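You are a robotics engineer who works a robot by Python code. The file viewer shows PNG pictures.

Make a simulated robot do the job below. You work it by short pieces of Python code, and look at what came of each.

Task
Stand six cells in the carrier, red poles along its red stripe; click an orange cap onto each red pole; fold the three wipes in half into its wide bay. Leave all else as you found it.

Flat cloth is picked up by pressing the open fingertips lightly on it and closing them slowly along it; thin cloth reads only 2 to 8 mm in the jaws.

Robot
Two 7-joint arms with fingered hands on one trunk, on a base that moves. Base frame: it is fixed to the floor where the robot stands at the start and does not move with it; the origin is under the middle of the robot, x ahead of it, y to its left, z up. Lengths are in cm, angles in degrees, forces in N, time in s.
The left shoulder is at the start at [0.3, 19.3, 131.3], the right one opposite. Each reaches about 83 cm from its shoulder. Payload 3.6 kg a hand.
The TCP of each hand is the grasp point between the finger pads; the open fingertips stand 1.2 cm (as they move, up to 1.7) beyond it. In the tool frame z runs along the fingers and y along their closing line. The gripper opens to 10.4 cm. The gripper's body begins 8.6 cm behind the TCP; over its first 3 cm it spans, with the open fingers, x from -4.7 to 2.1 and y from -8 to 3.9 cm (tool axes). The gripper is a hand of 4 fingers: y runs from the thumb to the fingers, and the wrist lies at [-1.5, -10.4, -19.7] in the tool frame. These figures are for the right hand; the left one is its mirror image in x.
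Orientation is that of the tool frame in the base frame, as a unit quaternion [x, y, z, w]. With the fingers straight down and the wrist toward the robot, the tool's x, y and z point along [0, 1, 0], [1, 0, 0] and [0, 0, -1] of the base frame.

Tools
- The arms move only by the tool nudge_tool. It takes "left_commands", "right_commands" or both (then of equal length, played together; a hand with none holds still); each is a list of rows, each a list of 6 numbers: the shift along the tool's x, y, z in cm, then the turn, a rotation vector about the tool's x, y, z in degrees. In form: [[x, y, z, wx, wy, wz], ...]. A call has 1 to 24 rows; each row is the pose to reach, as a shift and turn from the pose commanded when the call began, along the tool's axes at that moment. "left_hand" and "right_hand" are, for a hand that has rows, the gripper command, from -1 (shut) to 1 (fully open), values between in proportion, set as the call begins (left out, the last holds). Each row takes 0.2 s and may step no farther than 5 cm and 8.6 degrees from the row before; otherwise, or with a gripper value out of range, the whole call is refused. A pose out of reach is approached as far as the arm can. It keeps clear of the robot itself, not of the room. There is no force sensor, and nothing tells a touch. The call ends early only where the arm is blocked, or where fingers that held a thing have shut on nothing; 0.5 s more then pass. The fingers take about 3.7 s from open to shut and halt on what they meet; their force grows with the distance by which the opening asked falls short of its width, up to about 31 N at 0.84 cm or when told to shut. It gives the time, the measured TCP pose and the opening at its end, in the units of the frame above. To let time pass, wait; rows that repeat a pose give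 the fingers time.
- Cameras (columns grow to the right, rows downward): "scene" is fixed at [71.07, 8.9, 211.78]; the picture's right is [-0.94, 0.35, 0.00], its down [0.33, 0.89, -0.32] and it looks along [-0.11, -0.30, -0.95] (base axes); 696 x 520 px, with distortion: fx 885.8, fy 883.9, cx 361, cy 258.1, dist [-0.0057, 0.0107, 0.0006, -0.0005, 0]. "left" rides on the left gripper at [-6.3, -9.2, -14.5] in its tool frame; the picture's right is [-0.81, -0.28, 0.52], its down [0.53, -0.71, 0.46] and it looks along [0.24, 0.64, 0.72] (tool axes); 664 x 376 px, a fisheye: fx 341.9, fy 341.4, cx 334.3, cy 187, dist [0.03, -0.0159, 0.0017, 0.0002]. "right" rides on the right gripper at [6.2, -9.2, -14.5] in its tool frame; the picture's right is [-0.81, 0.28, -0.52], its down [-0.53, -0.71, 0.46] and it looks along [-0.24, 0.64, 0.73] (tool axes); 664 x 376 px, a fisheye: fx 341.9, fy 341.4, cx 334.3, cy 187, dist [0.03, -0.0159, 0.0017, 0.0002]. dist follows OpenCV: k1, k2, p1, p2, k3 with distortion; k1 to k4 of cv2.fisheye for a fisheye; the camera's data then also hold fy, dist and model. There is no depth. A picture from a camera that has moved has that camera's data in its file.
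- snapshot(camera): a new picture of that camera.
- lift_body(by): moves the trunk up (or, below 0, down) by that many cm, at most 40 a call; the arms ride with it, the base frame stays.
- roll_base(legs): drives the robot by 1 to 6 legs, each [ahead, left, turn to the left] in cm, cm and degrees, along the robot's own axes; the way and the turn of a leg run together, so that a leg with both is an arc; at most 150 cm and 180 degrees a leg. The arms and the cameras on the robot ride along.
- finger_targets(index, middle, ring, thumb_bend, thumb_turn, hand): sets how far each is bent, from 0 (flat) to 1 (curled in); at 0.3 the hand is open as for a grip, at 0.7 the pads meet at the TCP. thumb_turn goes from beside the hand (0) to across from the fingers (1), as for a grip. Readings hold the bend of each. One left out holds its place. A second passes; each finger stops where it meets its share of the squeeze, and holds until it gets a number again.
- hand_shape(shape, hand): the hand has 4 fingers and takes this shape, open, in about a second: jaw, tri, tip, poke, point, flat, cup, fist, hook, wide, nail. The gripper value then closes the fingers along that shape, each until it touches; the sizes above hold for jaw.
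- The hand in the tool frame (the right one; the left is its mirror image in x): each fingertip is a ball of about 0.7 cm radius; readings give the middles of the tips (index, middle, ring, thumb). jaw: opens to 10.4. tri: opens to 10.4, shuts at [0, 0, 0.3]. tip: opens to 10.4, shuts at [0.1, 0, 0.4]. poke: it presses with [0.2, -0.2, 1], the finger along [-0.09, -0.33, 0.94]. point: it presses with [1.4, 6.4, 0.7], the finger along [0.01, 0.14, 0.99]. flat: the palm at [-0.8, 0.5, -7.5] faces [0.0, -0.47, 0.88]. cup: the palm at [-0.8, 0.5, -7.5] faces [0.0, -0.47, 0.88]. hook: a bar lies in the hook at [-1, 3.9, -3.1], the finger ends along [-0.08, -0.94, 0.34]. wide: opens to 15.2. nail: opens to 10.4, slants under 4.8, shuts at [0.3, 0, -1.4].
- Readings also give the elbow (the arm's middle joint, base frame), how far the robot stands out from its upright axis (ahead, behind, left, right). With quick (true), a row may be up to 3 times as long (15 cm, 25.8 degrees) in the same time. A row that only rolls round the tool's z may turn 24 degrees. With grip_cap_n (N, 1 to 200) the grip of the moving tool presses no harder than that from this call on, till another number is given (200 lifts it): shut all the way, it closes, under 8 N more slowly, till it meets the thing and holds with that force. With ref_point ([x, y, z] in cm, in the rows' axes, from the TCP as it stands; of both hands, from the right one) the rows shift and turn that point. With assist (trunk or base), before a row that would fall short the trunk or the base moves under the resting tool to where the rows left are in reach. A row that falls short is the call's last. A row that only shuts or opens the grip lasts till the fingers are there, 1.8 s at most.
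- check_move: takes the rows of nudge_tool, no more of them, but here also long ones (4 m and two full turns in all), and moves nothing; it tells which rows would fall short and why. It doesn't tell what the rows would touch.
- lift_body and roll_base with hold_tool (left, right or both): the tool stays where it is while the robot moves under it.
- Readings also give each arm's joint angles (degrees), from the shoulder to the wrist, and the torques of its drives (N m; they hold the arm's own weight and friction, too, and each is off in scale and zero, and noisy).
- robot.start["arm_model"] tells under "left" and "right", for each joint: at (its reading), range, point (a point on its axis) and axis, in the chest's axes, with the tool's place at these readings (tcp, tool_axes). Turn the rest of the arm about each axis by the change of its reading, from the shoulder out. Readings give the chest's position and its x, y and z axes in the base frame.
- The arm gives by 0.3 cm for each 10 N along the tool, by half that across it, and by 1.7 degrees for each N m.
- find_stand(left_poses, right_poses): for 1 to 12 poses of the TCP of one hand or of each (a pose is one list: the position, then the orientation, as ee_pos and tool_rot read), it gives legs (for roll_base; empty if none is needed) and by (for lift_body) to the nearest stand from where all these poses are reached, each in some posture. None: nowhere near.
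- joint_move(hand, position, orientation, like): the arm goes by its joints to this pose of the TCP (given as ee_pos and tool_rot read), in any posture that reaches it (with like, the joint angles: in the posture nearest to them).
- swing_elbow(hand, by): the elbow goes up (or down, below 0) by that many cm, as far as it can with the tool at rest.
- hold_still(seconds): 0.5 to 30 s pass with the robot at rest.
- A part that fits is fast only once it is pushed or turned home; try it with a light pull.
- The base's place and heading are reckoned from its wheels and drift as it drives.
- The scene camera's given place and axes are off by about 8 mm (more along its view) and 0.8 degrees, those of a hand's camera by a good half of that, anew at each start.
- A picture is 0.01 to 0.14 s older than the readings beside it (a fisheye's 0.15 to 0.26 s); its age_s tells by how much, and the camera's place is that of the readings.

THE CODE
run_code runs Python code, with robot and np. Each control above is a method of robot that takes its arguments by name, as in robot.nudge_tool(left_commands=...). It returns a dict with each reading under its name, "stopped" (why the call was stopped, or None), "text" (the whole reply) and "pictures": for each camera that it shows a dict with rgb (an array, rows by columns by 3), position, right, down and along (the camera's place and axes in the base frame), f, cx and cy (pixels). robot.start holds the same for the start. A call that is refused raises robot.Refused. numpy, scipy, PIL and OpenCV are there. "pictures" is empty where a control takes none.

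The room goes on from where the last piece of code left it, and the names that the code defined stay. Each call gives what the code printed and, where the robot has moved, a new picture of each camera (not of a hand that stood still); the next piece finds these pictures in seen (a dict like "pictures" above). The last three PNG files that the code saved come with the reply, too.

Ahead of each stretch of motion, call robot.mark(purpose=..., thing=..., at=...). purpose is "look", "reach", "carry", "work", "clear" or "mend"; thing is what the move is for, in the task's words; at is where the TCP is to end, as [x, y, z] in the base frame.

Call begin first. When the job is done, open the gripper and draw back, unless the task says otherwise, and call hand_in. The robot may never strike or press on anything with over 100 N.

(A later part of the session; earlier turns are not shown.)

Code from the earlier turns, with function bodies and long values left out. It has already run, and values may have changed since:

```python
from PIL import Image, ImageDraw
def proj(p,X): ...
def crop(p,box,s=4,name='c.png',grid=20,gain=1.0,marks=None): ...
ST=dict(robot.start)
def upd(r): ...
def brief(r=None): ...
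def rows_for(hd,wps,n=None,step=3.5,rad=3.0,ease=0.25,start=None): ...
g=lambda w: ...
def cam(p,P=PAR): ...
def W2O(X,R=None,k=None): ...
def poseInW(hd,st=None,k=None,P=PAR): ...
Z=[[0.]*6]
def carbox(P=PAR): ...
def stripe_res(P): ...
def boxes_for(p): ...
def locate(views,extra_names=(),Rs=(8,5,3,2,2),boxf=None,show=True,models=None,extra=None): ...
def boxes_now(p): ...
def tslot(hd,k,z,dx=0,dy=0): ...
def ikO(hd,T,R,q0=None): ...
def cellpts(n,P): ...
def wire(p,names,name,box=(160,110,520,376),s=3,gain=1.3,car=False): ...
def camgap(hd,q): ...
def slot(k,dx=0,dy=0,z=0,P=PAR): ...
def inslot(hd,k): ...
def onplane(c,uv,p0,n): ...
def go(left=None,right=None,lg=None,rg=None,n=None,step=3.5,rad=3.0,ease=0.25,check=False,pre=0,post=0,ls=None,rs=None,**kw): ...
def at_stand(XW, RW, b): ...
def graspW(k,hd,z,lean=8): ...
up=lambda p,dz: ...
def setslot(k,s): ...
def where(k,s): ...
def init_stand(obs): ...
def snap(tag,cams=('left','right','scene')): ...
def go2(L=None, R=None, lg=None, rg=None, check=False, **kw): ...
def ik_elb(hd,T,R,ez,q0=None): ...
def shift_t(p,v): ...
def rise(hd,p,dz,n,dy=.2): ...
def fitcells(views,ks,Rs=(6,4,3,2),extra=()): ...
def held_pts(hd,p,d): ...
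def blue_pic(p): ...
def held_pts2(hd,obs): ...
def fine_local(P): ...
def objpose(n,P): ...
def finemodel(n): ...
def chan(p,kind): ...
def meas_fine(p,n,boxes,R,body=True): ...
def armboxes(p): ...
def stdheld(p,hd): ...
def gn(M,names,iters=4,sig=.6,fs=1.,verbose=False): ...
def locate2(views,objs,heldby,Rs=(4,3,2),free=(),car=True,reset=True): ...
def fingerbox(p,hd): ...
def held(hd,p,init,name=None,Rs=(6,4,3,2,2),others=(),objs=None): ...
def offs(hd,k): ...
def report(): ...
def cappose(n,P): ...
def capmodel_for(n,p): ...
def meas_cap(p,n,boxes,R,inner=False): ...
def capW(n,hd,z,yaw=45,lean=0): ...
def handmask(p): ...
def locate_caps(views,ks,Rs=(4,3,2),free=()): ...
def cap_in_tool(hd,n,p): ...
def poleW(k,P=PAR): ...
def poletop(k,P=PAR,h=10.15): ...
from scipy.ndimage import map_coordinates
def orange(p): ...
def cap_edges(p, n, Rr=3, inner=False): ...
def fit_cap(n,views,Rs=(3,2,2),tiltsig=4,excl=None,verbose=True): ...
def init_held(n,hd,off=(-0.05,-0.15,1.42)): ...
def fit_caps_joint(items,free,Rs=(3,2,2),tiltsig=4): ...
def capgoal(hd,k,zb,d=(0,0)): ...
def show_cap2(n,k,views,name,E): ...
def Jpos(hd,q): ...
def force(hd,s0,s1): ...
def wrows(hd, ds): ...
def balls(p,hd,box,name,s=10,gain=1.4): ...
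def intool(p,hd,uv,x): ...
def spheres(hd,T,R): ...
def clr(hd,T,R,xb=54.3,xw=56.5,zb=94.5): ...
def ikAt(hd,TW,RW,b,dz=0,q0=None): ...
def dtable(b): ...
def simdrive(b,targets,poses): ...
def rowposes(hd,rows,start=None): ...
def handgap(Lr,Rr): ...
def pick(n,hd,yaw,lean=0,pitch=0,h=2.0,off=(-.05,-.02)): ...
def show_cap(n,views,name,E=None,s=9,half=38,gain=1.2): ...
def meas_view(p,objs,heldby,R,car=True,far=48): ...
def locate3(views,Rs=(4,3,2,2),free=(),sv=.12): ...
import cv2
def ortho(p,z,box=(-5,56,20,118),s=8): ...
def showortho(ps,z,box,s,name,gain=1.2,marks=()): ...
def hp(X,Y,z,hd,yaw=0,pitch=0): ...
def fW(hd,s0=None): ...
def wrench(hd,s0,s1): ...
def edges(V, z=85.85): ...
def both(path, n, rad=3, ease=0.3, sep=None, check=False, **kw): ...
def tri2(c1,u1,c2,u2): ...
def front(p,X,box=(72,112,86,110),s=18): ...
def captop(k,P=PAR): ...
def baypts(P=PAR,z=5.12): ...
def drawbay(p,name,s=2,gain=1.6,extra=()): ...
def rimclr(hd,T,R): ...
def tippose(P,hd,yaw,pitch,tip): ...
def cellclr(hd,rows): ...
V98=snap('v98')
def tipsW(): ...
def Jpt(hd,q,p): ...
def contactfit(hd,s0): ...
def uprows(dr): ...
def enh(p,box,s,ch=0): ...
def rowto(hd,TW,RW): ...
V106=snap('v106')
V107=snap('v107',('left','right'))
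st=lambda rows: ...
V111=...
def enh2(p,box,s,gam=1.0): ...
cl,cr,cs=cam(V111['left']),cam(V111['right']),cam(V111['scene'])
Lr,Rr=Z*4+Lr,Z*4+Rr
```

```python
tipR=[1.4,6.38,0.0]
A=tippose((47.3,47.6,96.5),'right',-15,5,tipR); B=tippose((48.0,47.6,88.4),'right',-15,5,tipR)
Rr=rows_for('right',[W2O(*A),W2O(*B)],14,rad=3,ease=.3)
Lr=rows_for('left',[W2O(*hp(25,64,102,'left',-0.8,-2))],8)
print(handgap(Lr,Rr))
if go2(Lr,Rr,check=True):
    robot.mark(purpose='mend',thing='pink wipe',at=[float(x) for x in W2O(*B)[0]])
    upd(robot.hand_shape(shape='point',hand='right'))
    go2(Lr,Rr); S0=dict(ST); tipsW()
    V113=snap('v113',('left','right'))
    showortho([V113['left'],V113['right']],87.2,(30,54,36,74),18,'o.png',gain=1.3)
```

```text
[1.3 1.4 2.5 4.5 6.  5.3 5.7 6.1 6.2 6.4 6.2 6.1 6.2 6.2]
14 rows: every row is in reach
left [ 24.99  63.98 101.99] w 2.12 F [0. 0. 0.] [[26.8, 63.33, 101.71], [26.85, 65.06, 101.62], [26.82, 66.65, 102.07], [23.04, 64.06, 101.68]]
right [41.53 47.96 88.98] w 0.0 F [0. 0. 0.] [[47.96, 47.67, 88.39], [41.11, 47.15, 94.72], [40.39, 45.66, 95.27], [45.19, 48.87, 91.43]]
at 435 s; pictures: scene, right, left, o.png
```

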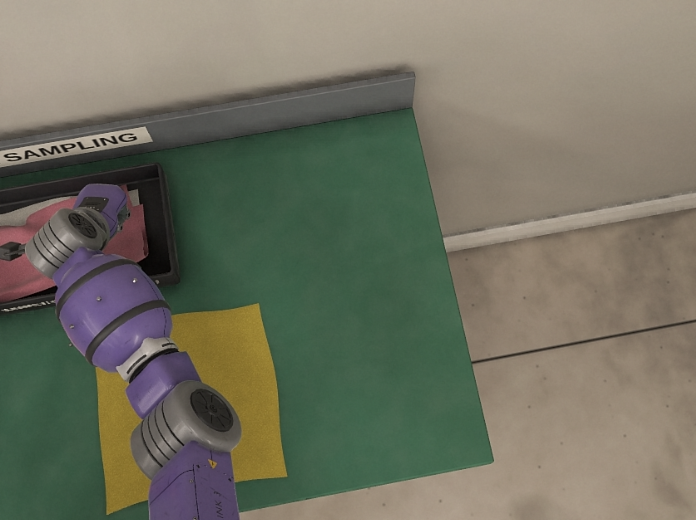

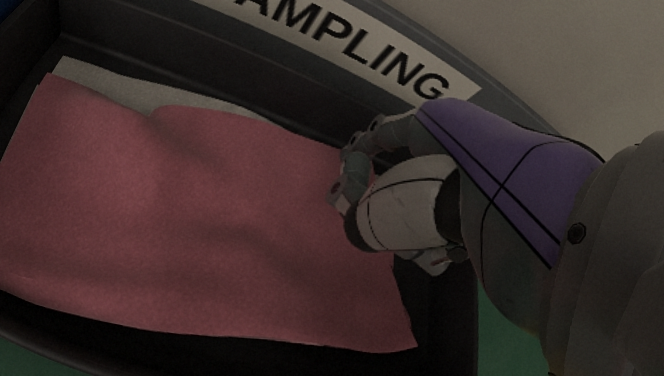

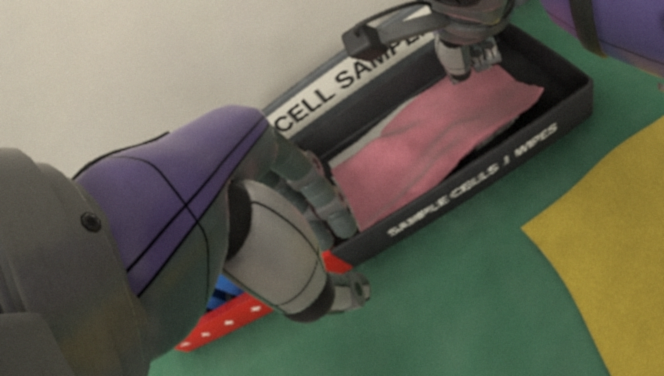

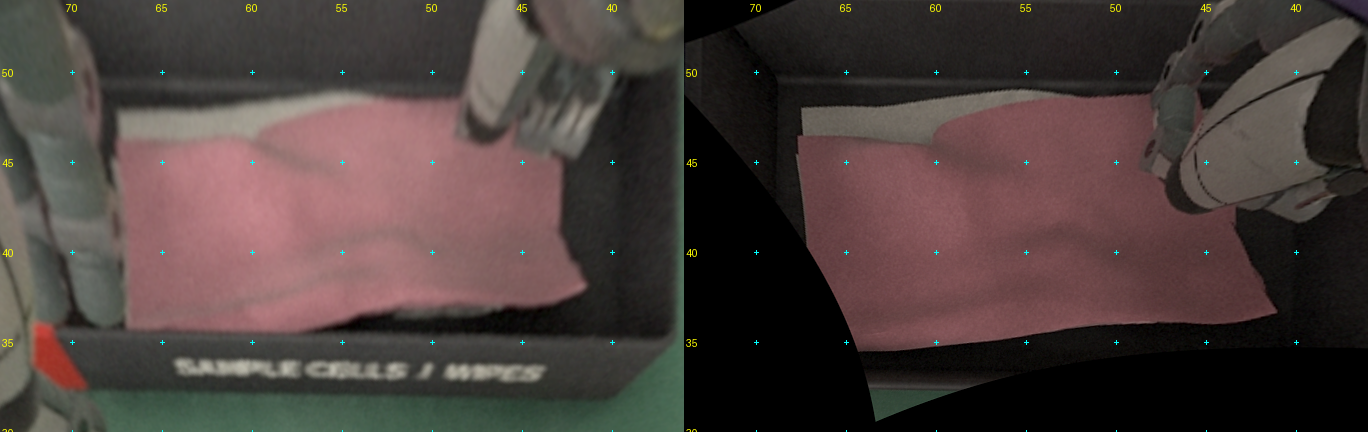

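```python
go2(None,wrows('right',[(0,0,-.4),(0,0,-.8),(0,0,-1.05),(0,0,-1.2)])); tipsW(); print(ST['right_fingertips'][0])
```

```text
left [ 24.94  63.99 102.  ] w 2.12 F [-0.   1.2 -0.9] [[26.76, 63.34, 101.72], [26.81, 65.07, 101.63], [26.77, 66.66, 102.08], [23.0, 64.07, 101.69]]
right [41.6  47.96 87.99] w 0.0 F [ 0.1 -0.  -4.3] [[48.03, 47.67, 87.44], [41.15, 47.13, 93.72], [40.42, 45.65, 94.27], [45.24, 48.86, 90.47]]
[1.38, 6.31, 0.06]
at 436 s; pictures: scene, right
```

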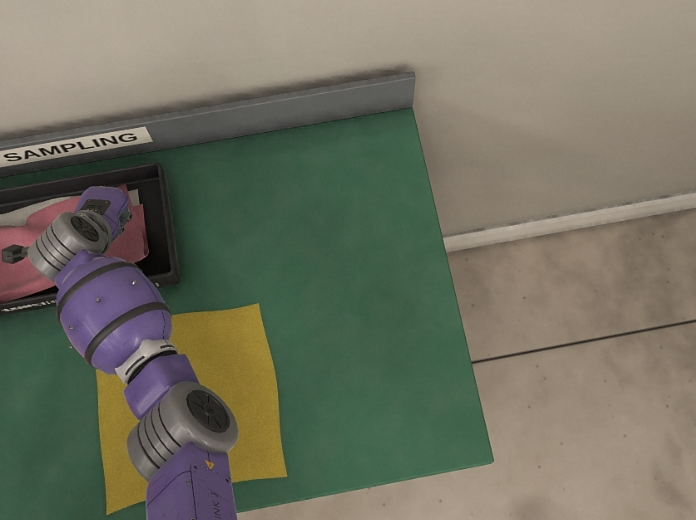

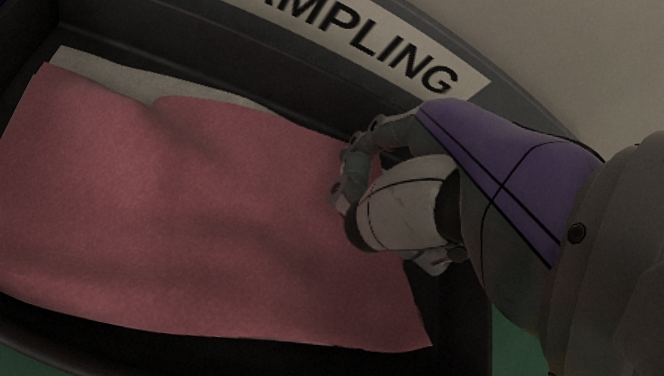

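```python
robot.mark(purpose='mend',thing='pink wipe',at=[float(x) for x in W2O([40,45.5,88])])
go2(None,wrows('right',[np.array([-.5,-1.3,0.05])*k/5 for k in range(1,6)])); tipsW()
V114=snap('v114')
showortho([V114['left'],V114['right']],87.2,(30,54,36,74),18,'o.png',gain=1.3)
Image.fromarray(enh2(V114['scene'],(0,160,190,310),6)).save('s.png')
```

```text
left [ 24.97  64.   101.99] w 2.12 F [ 0.6 -0.2 -1.1] [[26.78, 63.36, 101.71], [26.83, 65.09, 101.62], [26.8, 66.68, 102.07], [23.02, 64.08, 101.68]]
right [41.06 46.75 87.95] w 0.0 F [-2.8 -2.6 -2.5] [[47.49, 46.49, 87.4], [40.6, 45.92, 93.68], [39.88, 44.43, 94.23], [44.69, 47.66, 90.43]]
at 437 s; pictures: scene, right, o.png, s.png
```

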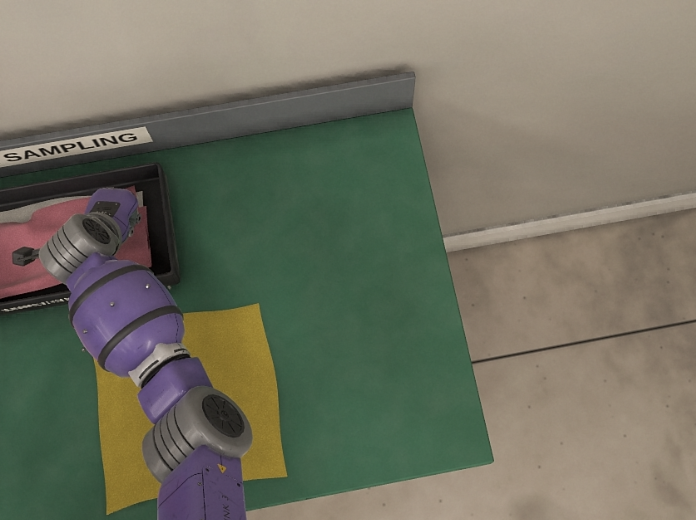

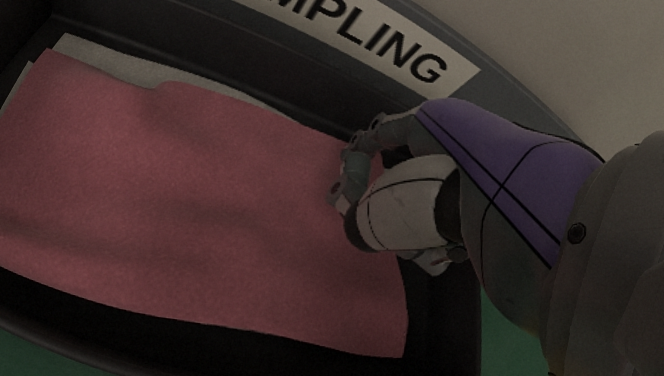

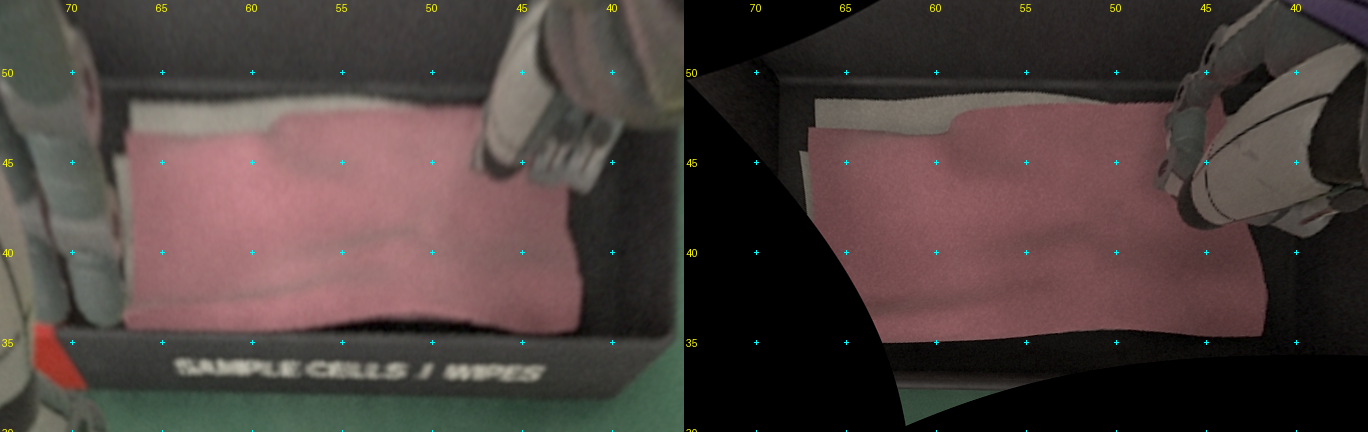

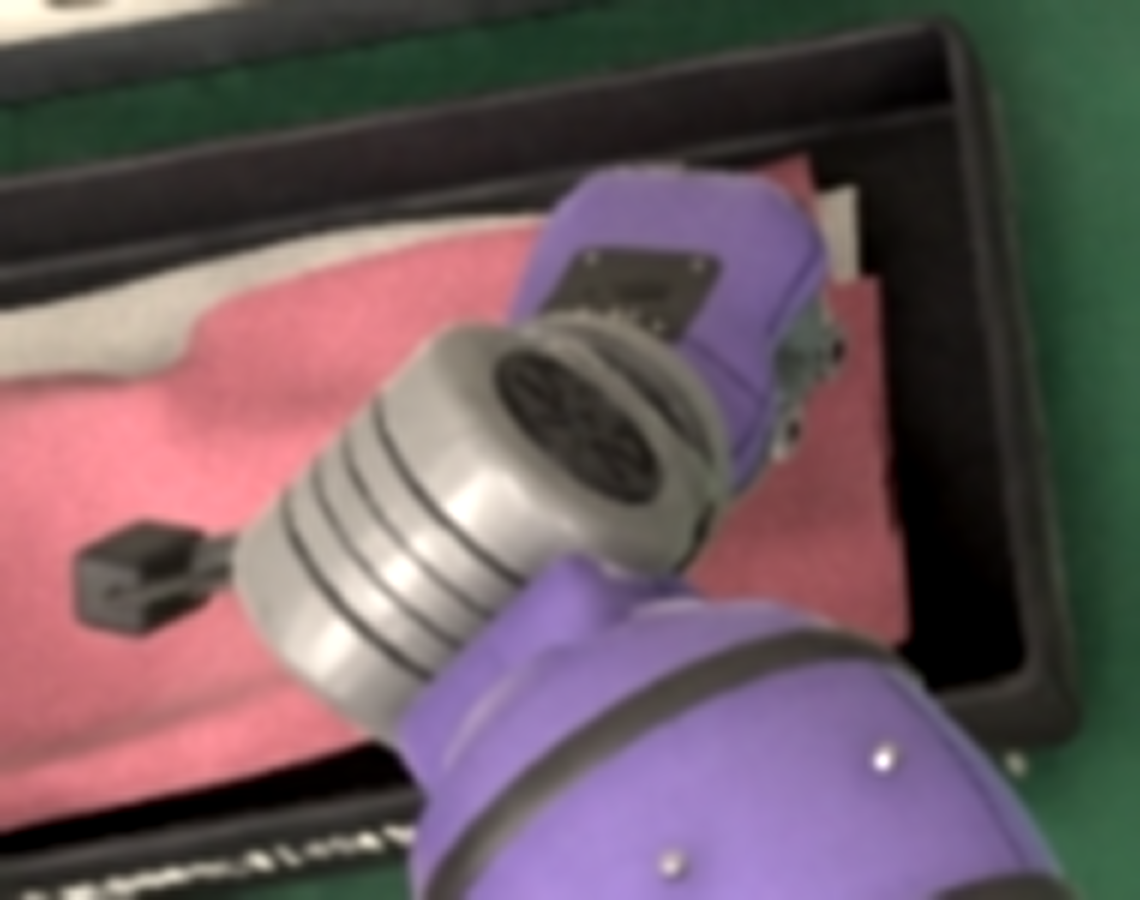

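```python
go2(None,wrows('right',[np.array([-1.5,-.5,0])*k/6+[0,0,min(.18,.06*k)] for k in range(1,7)])); tipsW()
V115=snap('v115')
showortho([V115['left'],V115['right']],87.2,(30,54,36,74),18,'o.png',gain=1.3)
Image.fromarray(enh2(V115['scene'],(0,160,190,310),6)).save('s.png')
```

```text
left [ 24.99  63.99 102.  ] w 2.12 F [ 0.2  0.7 -0.6] [[26.8, 63.34, 101.72], [26.85, 65.07, 101.63], [26.81, 66.66, 102.08], [23.04, 64.07, 101.69]]
right [39.52 46.14 88.06] w 9.6 F [-2.5 -1.4 -0.2] [[45.83, 45.77, 87.53], [39.08, 45.32, 93.8], [38.36, 43.84, 94.35], [43.17, 47.04, 90.52]]
at 439 s; pictures: scene, right, o.png, s.png
```

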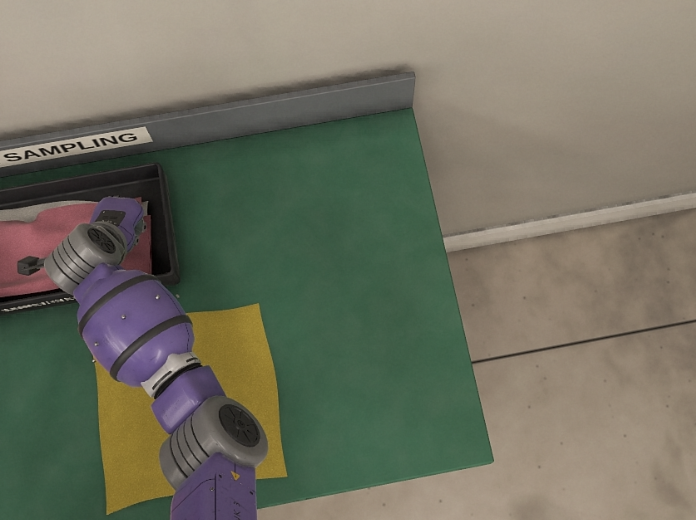

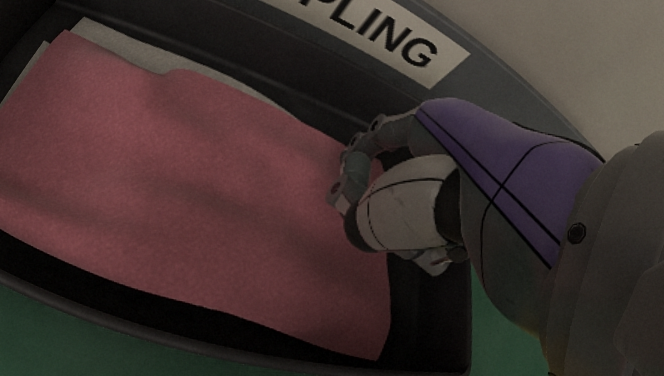

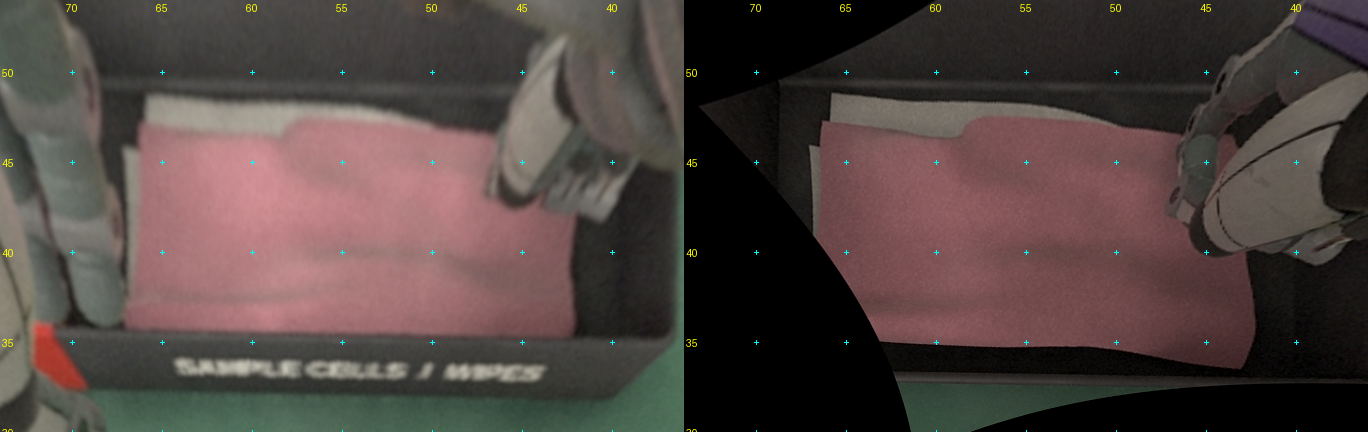

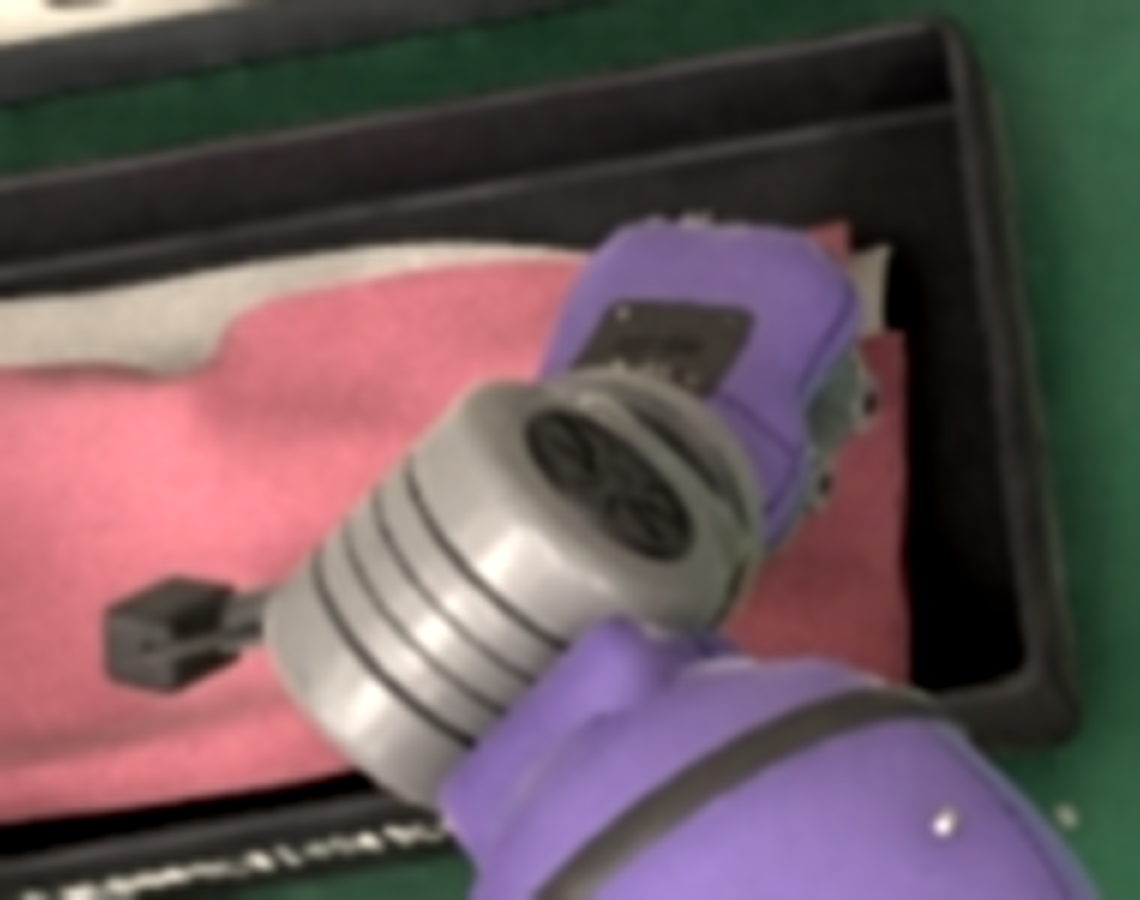

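```python
def yedges(p,z=85.85):
    c=cam(p); im=p['rgb'].astype(float); out={}
    def scan(P):
        uv=proj(c,P); H,W_=im.shape[:2]; ok=(uv[:,0]>1)&(uv[:,0]<W_-2)&(uv[:,1]>1)&(uv[:,1]<H-2)
        col=np.stack([map_coordinates(im[...,j],[uv[:,1],uv[:,0]],order=1) for j in range(3)],1); gr=(col[:,1]-col[:,0])/(col[:,1]+col[:,0]+1); ye=(col[:,0]-col[:,2])/(col[:,0]+col[:,2]+1)
        k=np.where(ok[:-6]&ok[6:]&(gr[:-6]>.05)&(gr[1:-5]<=.05)&(ye[6:]>.25))[0]; return P[k[0]] if len(k) else None
    for Y in(29.5,31,33,36,40,44,48,50.3,52):
        for nm,(a,b) in(('far',(31.5,17)),('near',(0.5,14))):
            xs=np.linspace(a,b,300); r=scan(np.c_[xs,0*xs+Y,0*xs+z])
            if r is not None: out[nm,Y]=round(float(r[0]),2)
    for X in(5,10,15,20,25):
        for nm,(a,b) in(('left',(55.5,45)),('right',(24,35))):
            ys=np.linspace(a,b,300); r=scan(np.c_[0*ys+X,ys,0*ys+z])
            if r is not None: out[nm,X]=round(float(r[1]),2)
    return dict(sorted(out.items()))
print(yedges(V98['scene'])); print(yedges(V107['scene']) if 'scene' in V107 else yedges(V106['scene'])); print(yedges(V115['scene'])); print(yedges(V115['left']))
showortho([V106['scene'],V115['scene']],85.85,(-2,34,22,58),18,'o.png',gain=1.2)
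```

```text
{('far', 29.5): 27.47, ('far', 31): 27.47, ('far', 33): 27.52, ('far', 36): 27.86, ('far', 40): 28.25, ('far', 44): 28.06, ('far', 48): 27.62, ('far', 50.3): 27.57, ('far', 52): 27.52, ('left', 15): 53.08, ('left', 20): 52.73, ('left', 25): 52.97, ('near', 29.5): 2.26, ('near', 31): 2.49, ('near', 33): 2.71, ('near', 36): 2.85, ('right', 5): 28.34, ('right', 10): 28.05, ('right', 15): 27.53, ('right', 20): 27.68, ('right', 25): 28.08}
{('far', 29.5): 27.47, ('far', 31): 27.47, ('far', 33): 27.47, ('far', 36): 27.86, ('far', 40): 28.25, ('far', 44): 28.06, ('far', 48): 27.62, ('far', 50.3): 27.57, ('far', 52): 27.52, ('left', 10): 53.18, ('left', 15): 53.11, ('left', 20): 52.73, ('left', 25): 52.97, ('near', 29.5): 2.26, ('near', 31): 2.44, ('near', 33): 2.71, ('near', 36): 2.85, ('near', 40): 2.71, ('near', 44): 2.8, ('right', 5): 28.34, ('right', 10): 28.05, ('right', 15): 27.53, ('right', 20): 27.68, ('right', 25): 28.08}
{('far', 29.5): 27.47, ('far', 31): 27.47, ('far', 33): 27.47, ('far', 36): 27.86, ('left', 5): 53.22, ('left', 10): 53.18, ('left', 15): 53.08, ('left', 20): 52.73, ('near', 29.5): 2.26, ('near', 31): 2.49, ('near', 48): 2.85, ('near', 50.3): 2.58, ('near', 52): 2.26, ('right', 5): 28.34, ('right', 10): 28.05, ('right', 15): 27.53, ('right', 20): 27.68, ('right', 25): 28.08}
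{('far', 36): 27.67, ('far', 40): 28.11, ('far', 44): 27.91, ('far', 48): 27.52, ('far', 50.3): 27.47, ('far', 52): 27.43, ('left', 15): 53.04, ('left', 20): 52.69, ('left', 25): 52.87}
at 439 s; pictures: o.png
```

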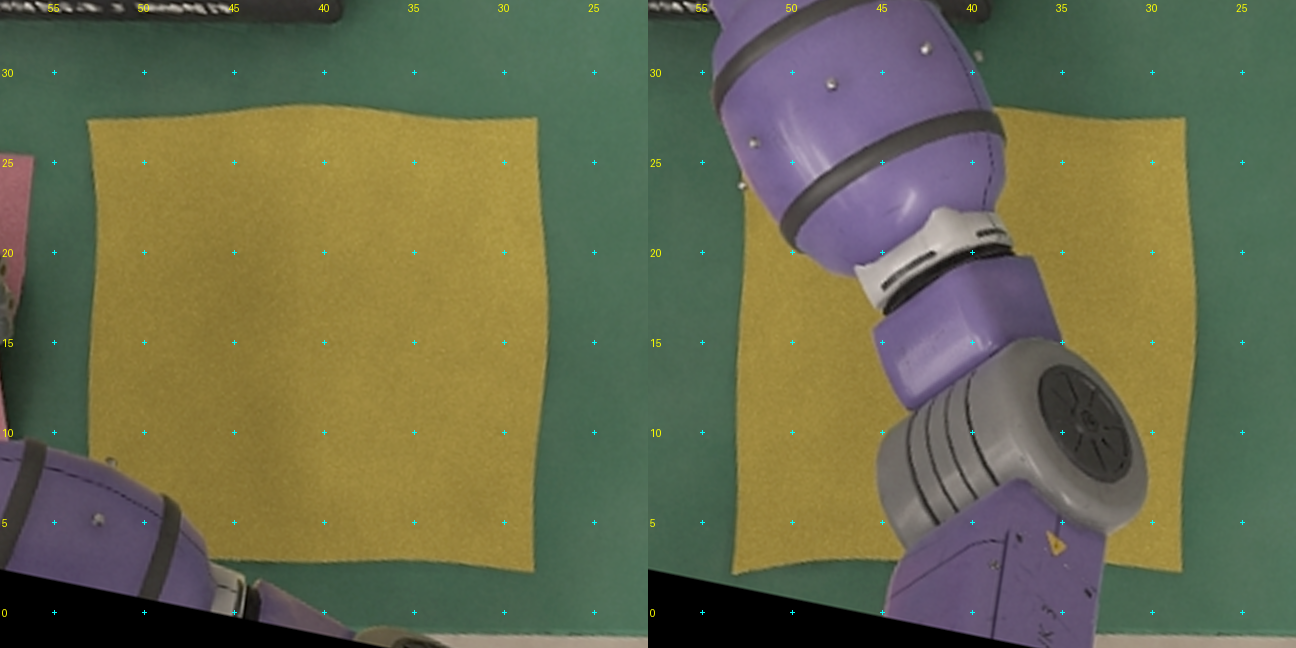

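```python
T,R=poseInW('right')
wr=[(T+[0,.3,6],R),hp(33,43,100,'right',-8,2),hp(21,33,99,'right',-1,0),hp(14.95,30.6,94,'right',0,0)]
Rr=rows_for('right',[W2O(*x) for x in wr],20,rad=3,ease=.3)
Lr=Z*7+rows_for('left',[W2O(*hp(19,56,99,'left',0,0)),W2O(*hp(15.05,50,94,'left',0,.6))],13,ease=.4)
print(handgap(Lr,Rr))
if go2(Lr,Rr,check=True):
    robot.mark(purpose='reach',thing='yellow wipe',at=[float(x) for x in W2O([14.95,30.6,87.3])])
    go2(Lr,Rr,lg=g(6.2)); upd(robot.hand_shape(shape='jaw',hand='right')); brief()
    V116=snap('v116'); print(yedges(V116['left']),yedges(V116['right']))
    Image.fromarray(enh2(V116['scene'],(0,160,190,310),6)).save('s.png')
```

```text
[6.5 6.4 6.3 6.5 6.3 6.4 7.5 8.3 7.2 6.6 6.2 5.8 5.4 5.  4.4 3.5 2.8 2.4 2.1 2. ]
20 rows: every row is in reach
t 444.4 stopped None base [105.33, 12.16, -101.2] out [41.0, 26.0, 28.0, 51.0] chest [105.61, 13.51, 131.52] trunk [-53.6, 0.0]
  left [94.0, -20.46, 94.1] [0.995, -0.098, 0.001, -0.008] w 6.08 q [25.4, 6.3, -56.3, 115.9, -11.2, -100.5, 53.5] elb [122.9, -3.6, 102.2]
  right [74.95, -16.65, 94.04] [0.995, -0.096, 0.004, 0.0] w 9.56 q [-1.2, 51.3, -15.2, 132.2, 21.7, -71.3, 42.9] elb [62.9, 19.9, 111.0]
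{('far', 29.5): 27.18, ('far', 31): 27.18, ('far', 33): 27.23, ('far', 36): 27.67, ('far', 40): 28.06, ('far', 44): 27.91, ('far', 48): 27.52, ('far', 50.3): 27.47, ('left', 10): 53.04, ('left', 15): 53.01, ('left', 20): 52.59, ('near', 36): 2.76, ('near', 40): 2.67, ('right', 15): 27.57, ('right', 20): 27.72, ('right', 25): 28.05} {('far', 29.5): 27.28, ('far', 31): 27.23, ('far', 33): 27.28, ('far', 36): 27.67, ('far', 40): 28.06, ('far', 44): 27.91, ('far', 48): 27.52, ('far', 50.3): 27.47, ('far', 52): 27.43, ('left', 15): 53.15, ('left', 20): 52.8, ('left', 25): 53.04, ('near', 40): 2.67, ('near', 44): 2.76, ('right', 15): 27.75, ('right', 20): 27.86, ('right', 25): 28.27}
at 445 s; pictures: scene, right, left, s.png
```

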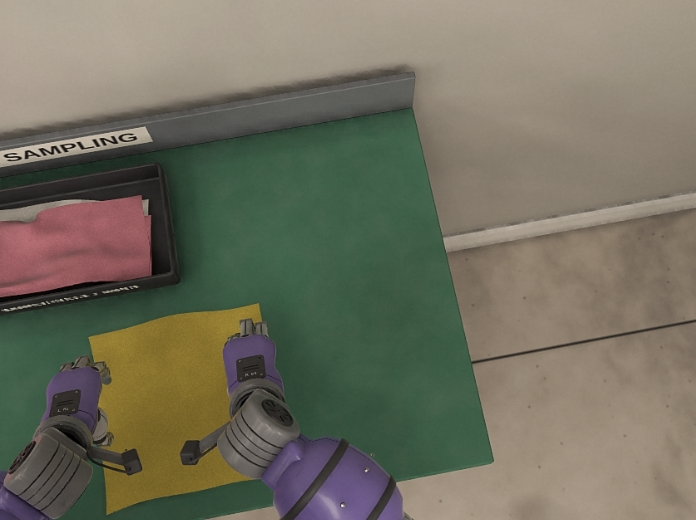

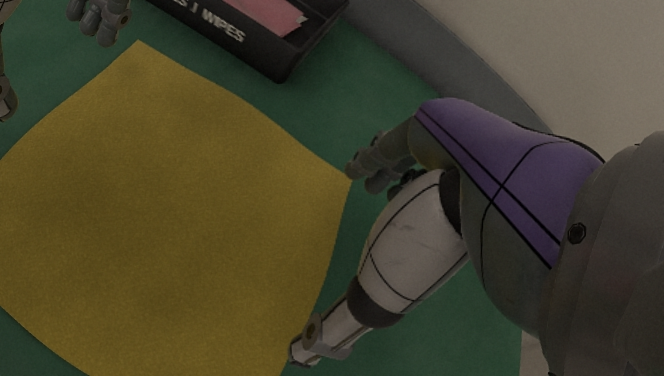

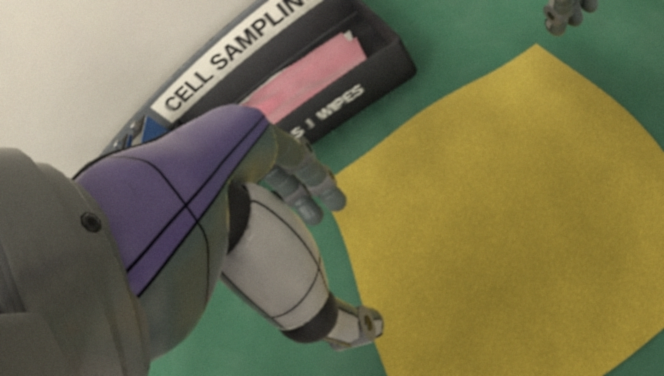

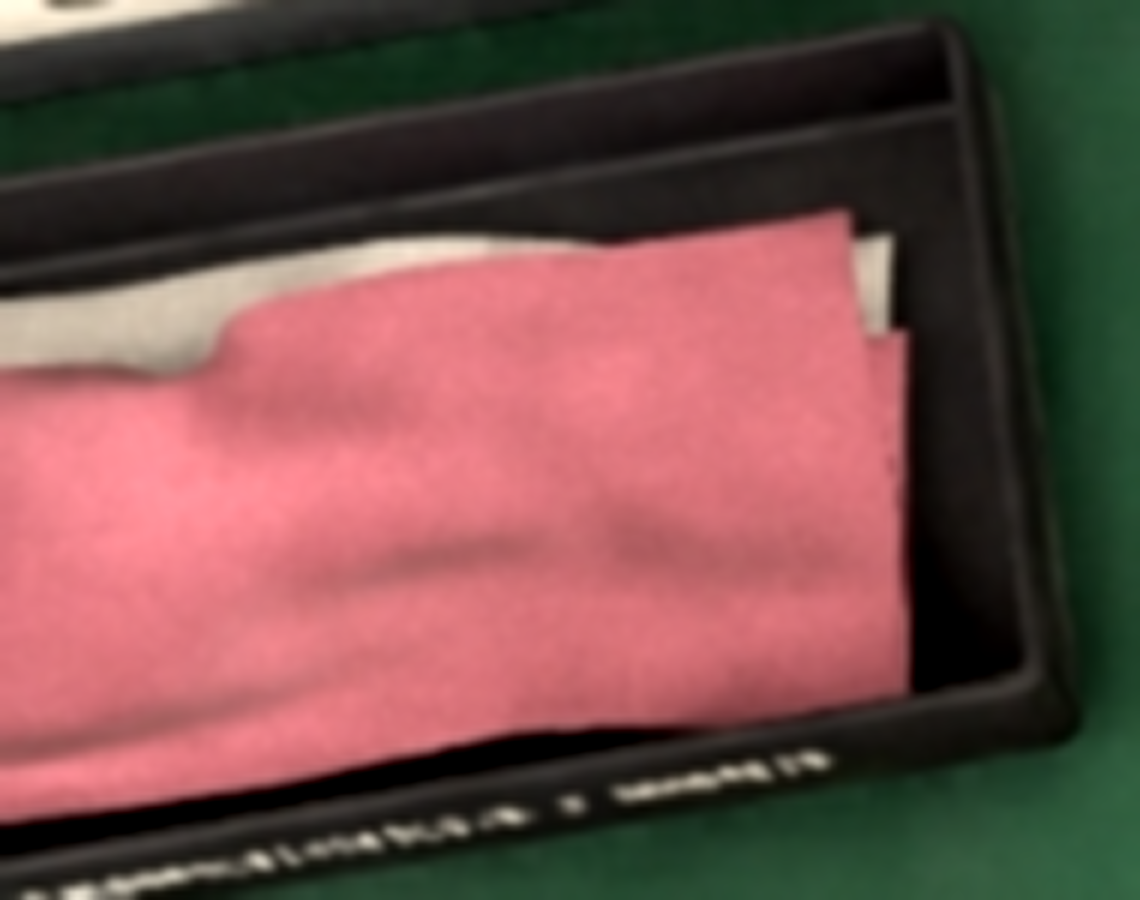

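```python
Lr=rows_for('left',[W2O(*hp(15.0,50.0,87.9,'left',0,.6))],9,ease=.4); Rr=rows_for('right',[W2O(*hp(14.85,30.7,87.9,'right',0,.2))],9,ease=.4)
robot.mark(purpose='reach',thing='yellow wipe',at=[float(x) for x in W2O([14.85,30.7,87.3])])
go2(Lr,Rr,lg=g(6.8),rg=g(6.7)); S0=dict(ST); tipsW()
go2(wrows('left',[(0,0,-.3),(0,0,-.55),(0,0,-.68)]),wrows('right',[(0,0,-.3),(0,0,-.55),(0,0,-.66)])); tipsW()
V117=snap('v117'); Y0=[yedges(V117[c]) for c in('left','right','scene')]
```

```text
left [14.99 49.97 87.84] w 6.6 F [0. 0. 0.] [[19.04, 49.38, 87.46], [19.1, 51.01, 87.39], [19.13, 52.6, 87.68], [10.82, 49.95, 87.61]]
right [14.87 30.7  87.85] w 6.8 F [0. 0. 0.] [[18.87, 31.31, 87.46], [18.92, 29.54, 87.4], [18.96, 28.02, 87.85], [10.73, 30.66, 87.64]]
left [15.   49.99 87.23] w 6.6 F [-0.1 -0.  -1.1] [[19.06, 49.41, 86.86], [19.12, 51.04, 86.78], [19.14, 52.63, 87.08], [10.84, 49.98, 86.99]]
right [14.89 30.69 87.27] w 6.8 F [ 0.6  0.4 -2.3] [[18.89, 31.31, 86.88], [18.95, 29.54, 86.82], [18.98, 28.02, 87.27], [10.75, 30.65, 87.06]]
at 448 s; pictures: scene, right, left
```

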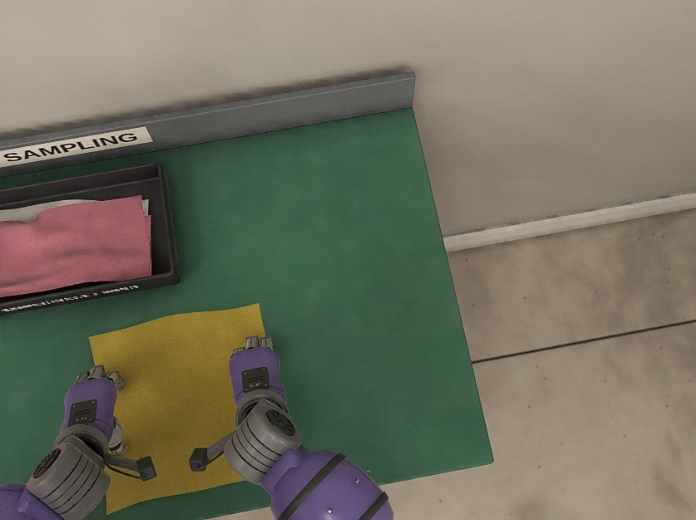

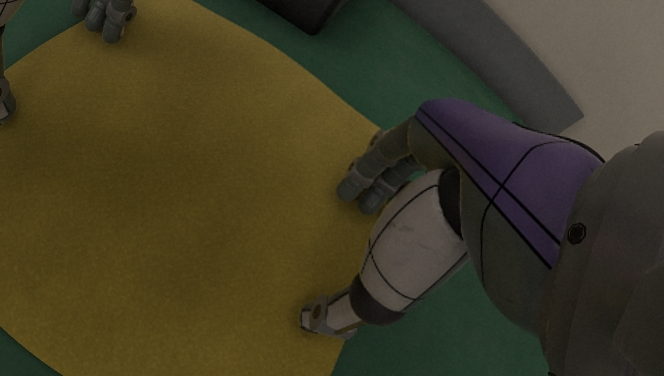

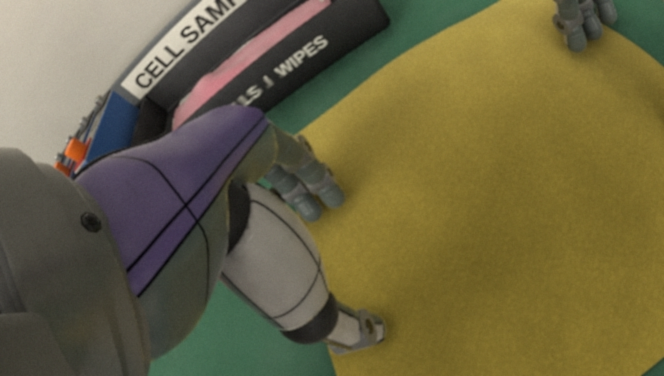

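```python
go2(Z*10,Z*10,lg=-1,rg=-1,grip_cap_n=7.5); tipsW()
V118=snap('v118'); Y1=[yedges(V118[c]) for c in('left','right','scene')]
for a,b in zip(Y0,Y1): print({k:round(b[k]-a[k],2) for k in b if k in a})
showortho([V118['left'],V118['right'],V118['scene']],85.85,(-2,32,23,57),13,'o.png',gain=1.3)
Image.fromarray(enh2(V118['right'],(0,0,440,376),3)).save('r.png')
Image.fromarray(enh2(V118['left'],(260,0,664,376),3)).save('l.png')
```

```text
left [15.02 49.97 87.25] w 0.0 F [ 0.8 -0.1 -3. ] [[15.34, 49.37, 86.84], [15.98, 51.14, 86.86], [15.12, 52.73, 87.25], [14.49, 50.05, 86.94]]
right [14.86 30.69 87.23] w 0.0 F [ 0.6 -0.5 -1.5] [[15.67, 31.24, 86.95], [15.24, 29.59, 87.0], [15.04, 27.97, 87.12], [14.78, 30.69, 87.14]]
{('far', 33): -1.79, ('far', 36): -1.89, ('far', 40): -1.9, ('far', 44): -1.94, ('far', 48): -2.28, ('far', 50.3): -2.47, ('left', 10): -0.32}
{('far', 31): -1.8, ('far', 33): -1.85, ('far', 36): -2.08, ('far', 40): -1.99, ('far', 44): -1.99, ('far', 48): -2.33, ('left', 15): 2.35, ('near', 40): 1.18, ('right', 10): 0.33}
{('far', 29.5): -1.84, ('far', 31): -1.93, ('far', 33): -1.98, ('far', 36): -2.13, ('far', 40): -2.13, ('far', 44): -2.14, ('far', 48): -2.38, ('far', 50.3): -2.67, ('far', 52): -2.81, ('left', 25): -3.65, ('near', 36): 1.8, ('near', 40): 1.18, ('near', 44): 0.63, ('near', 48): -0.05, ('near', 50.3): -0.5, ('near', 52): 3.25, ('right', 25): 0.56}
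at 453 s; pictures: scene, right, left, o.png, r.png, l.png
```

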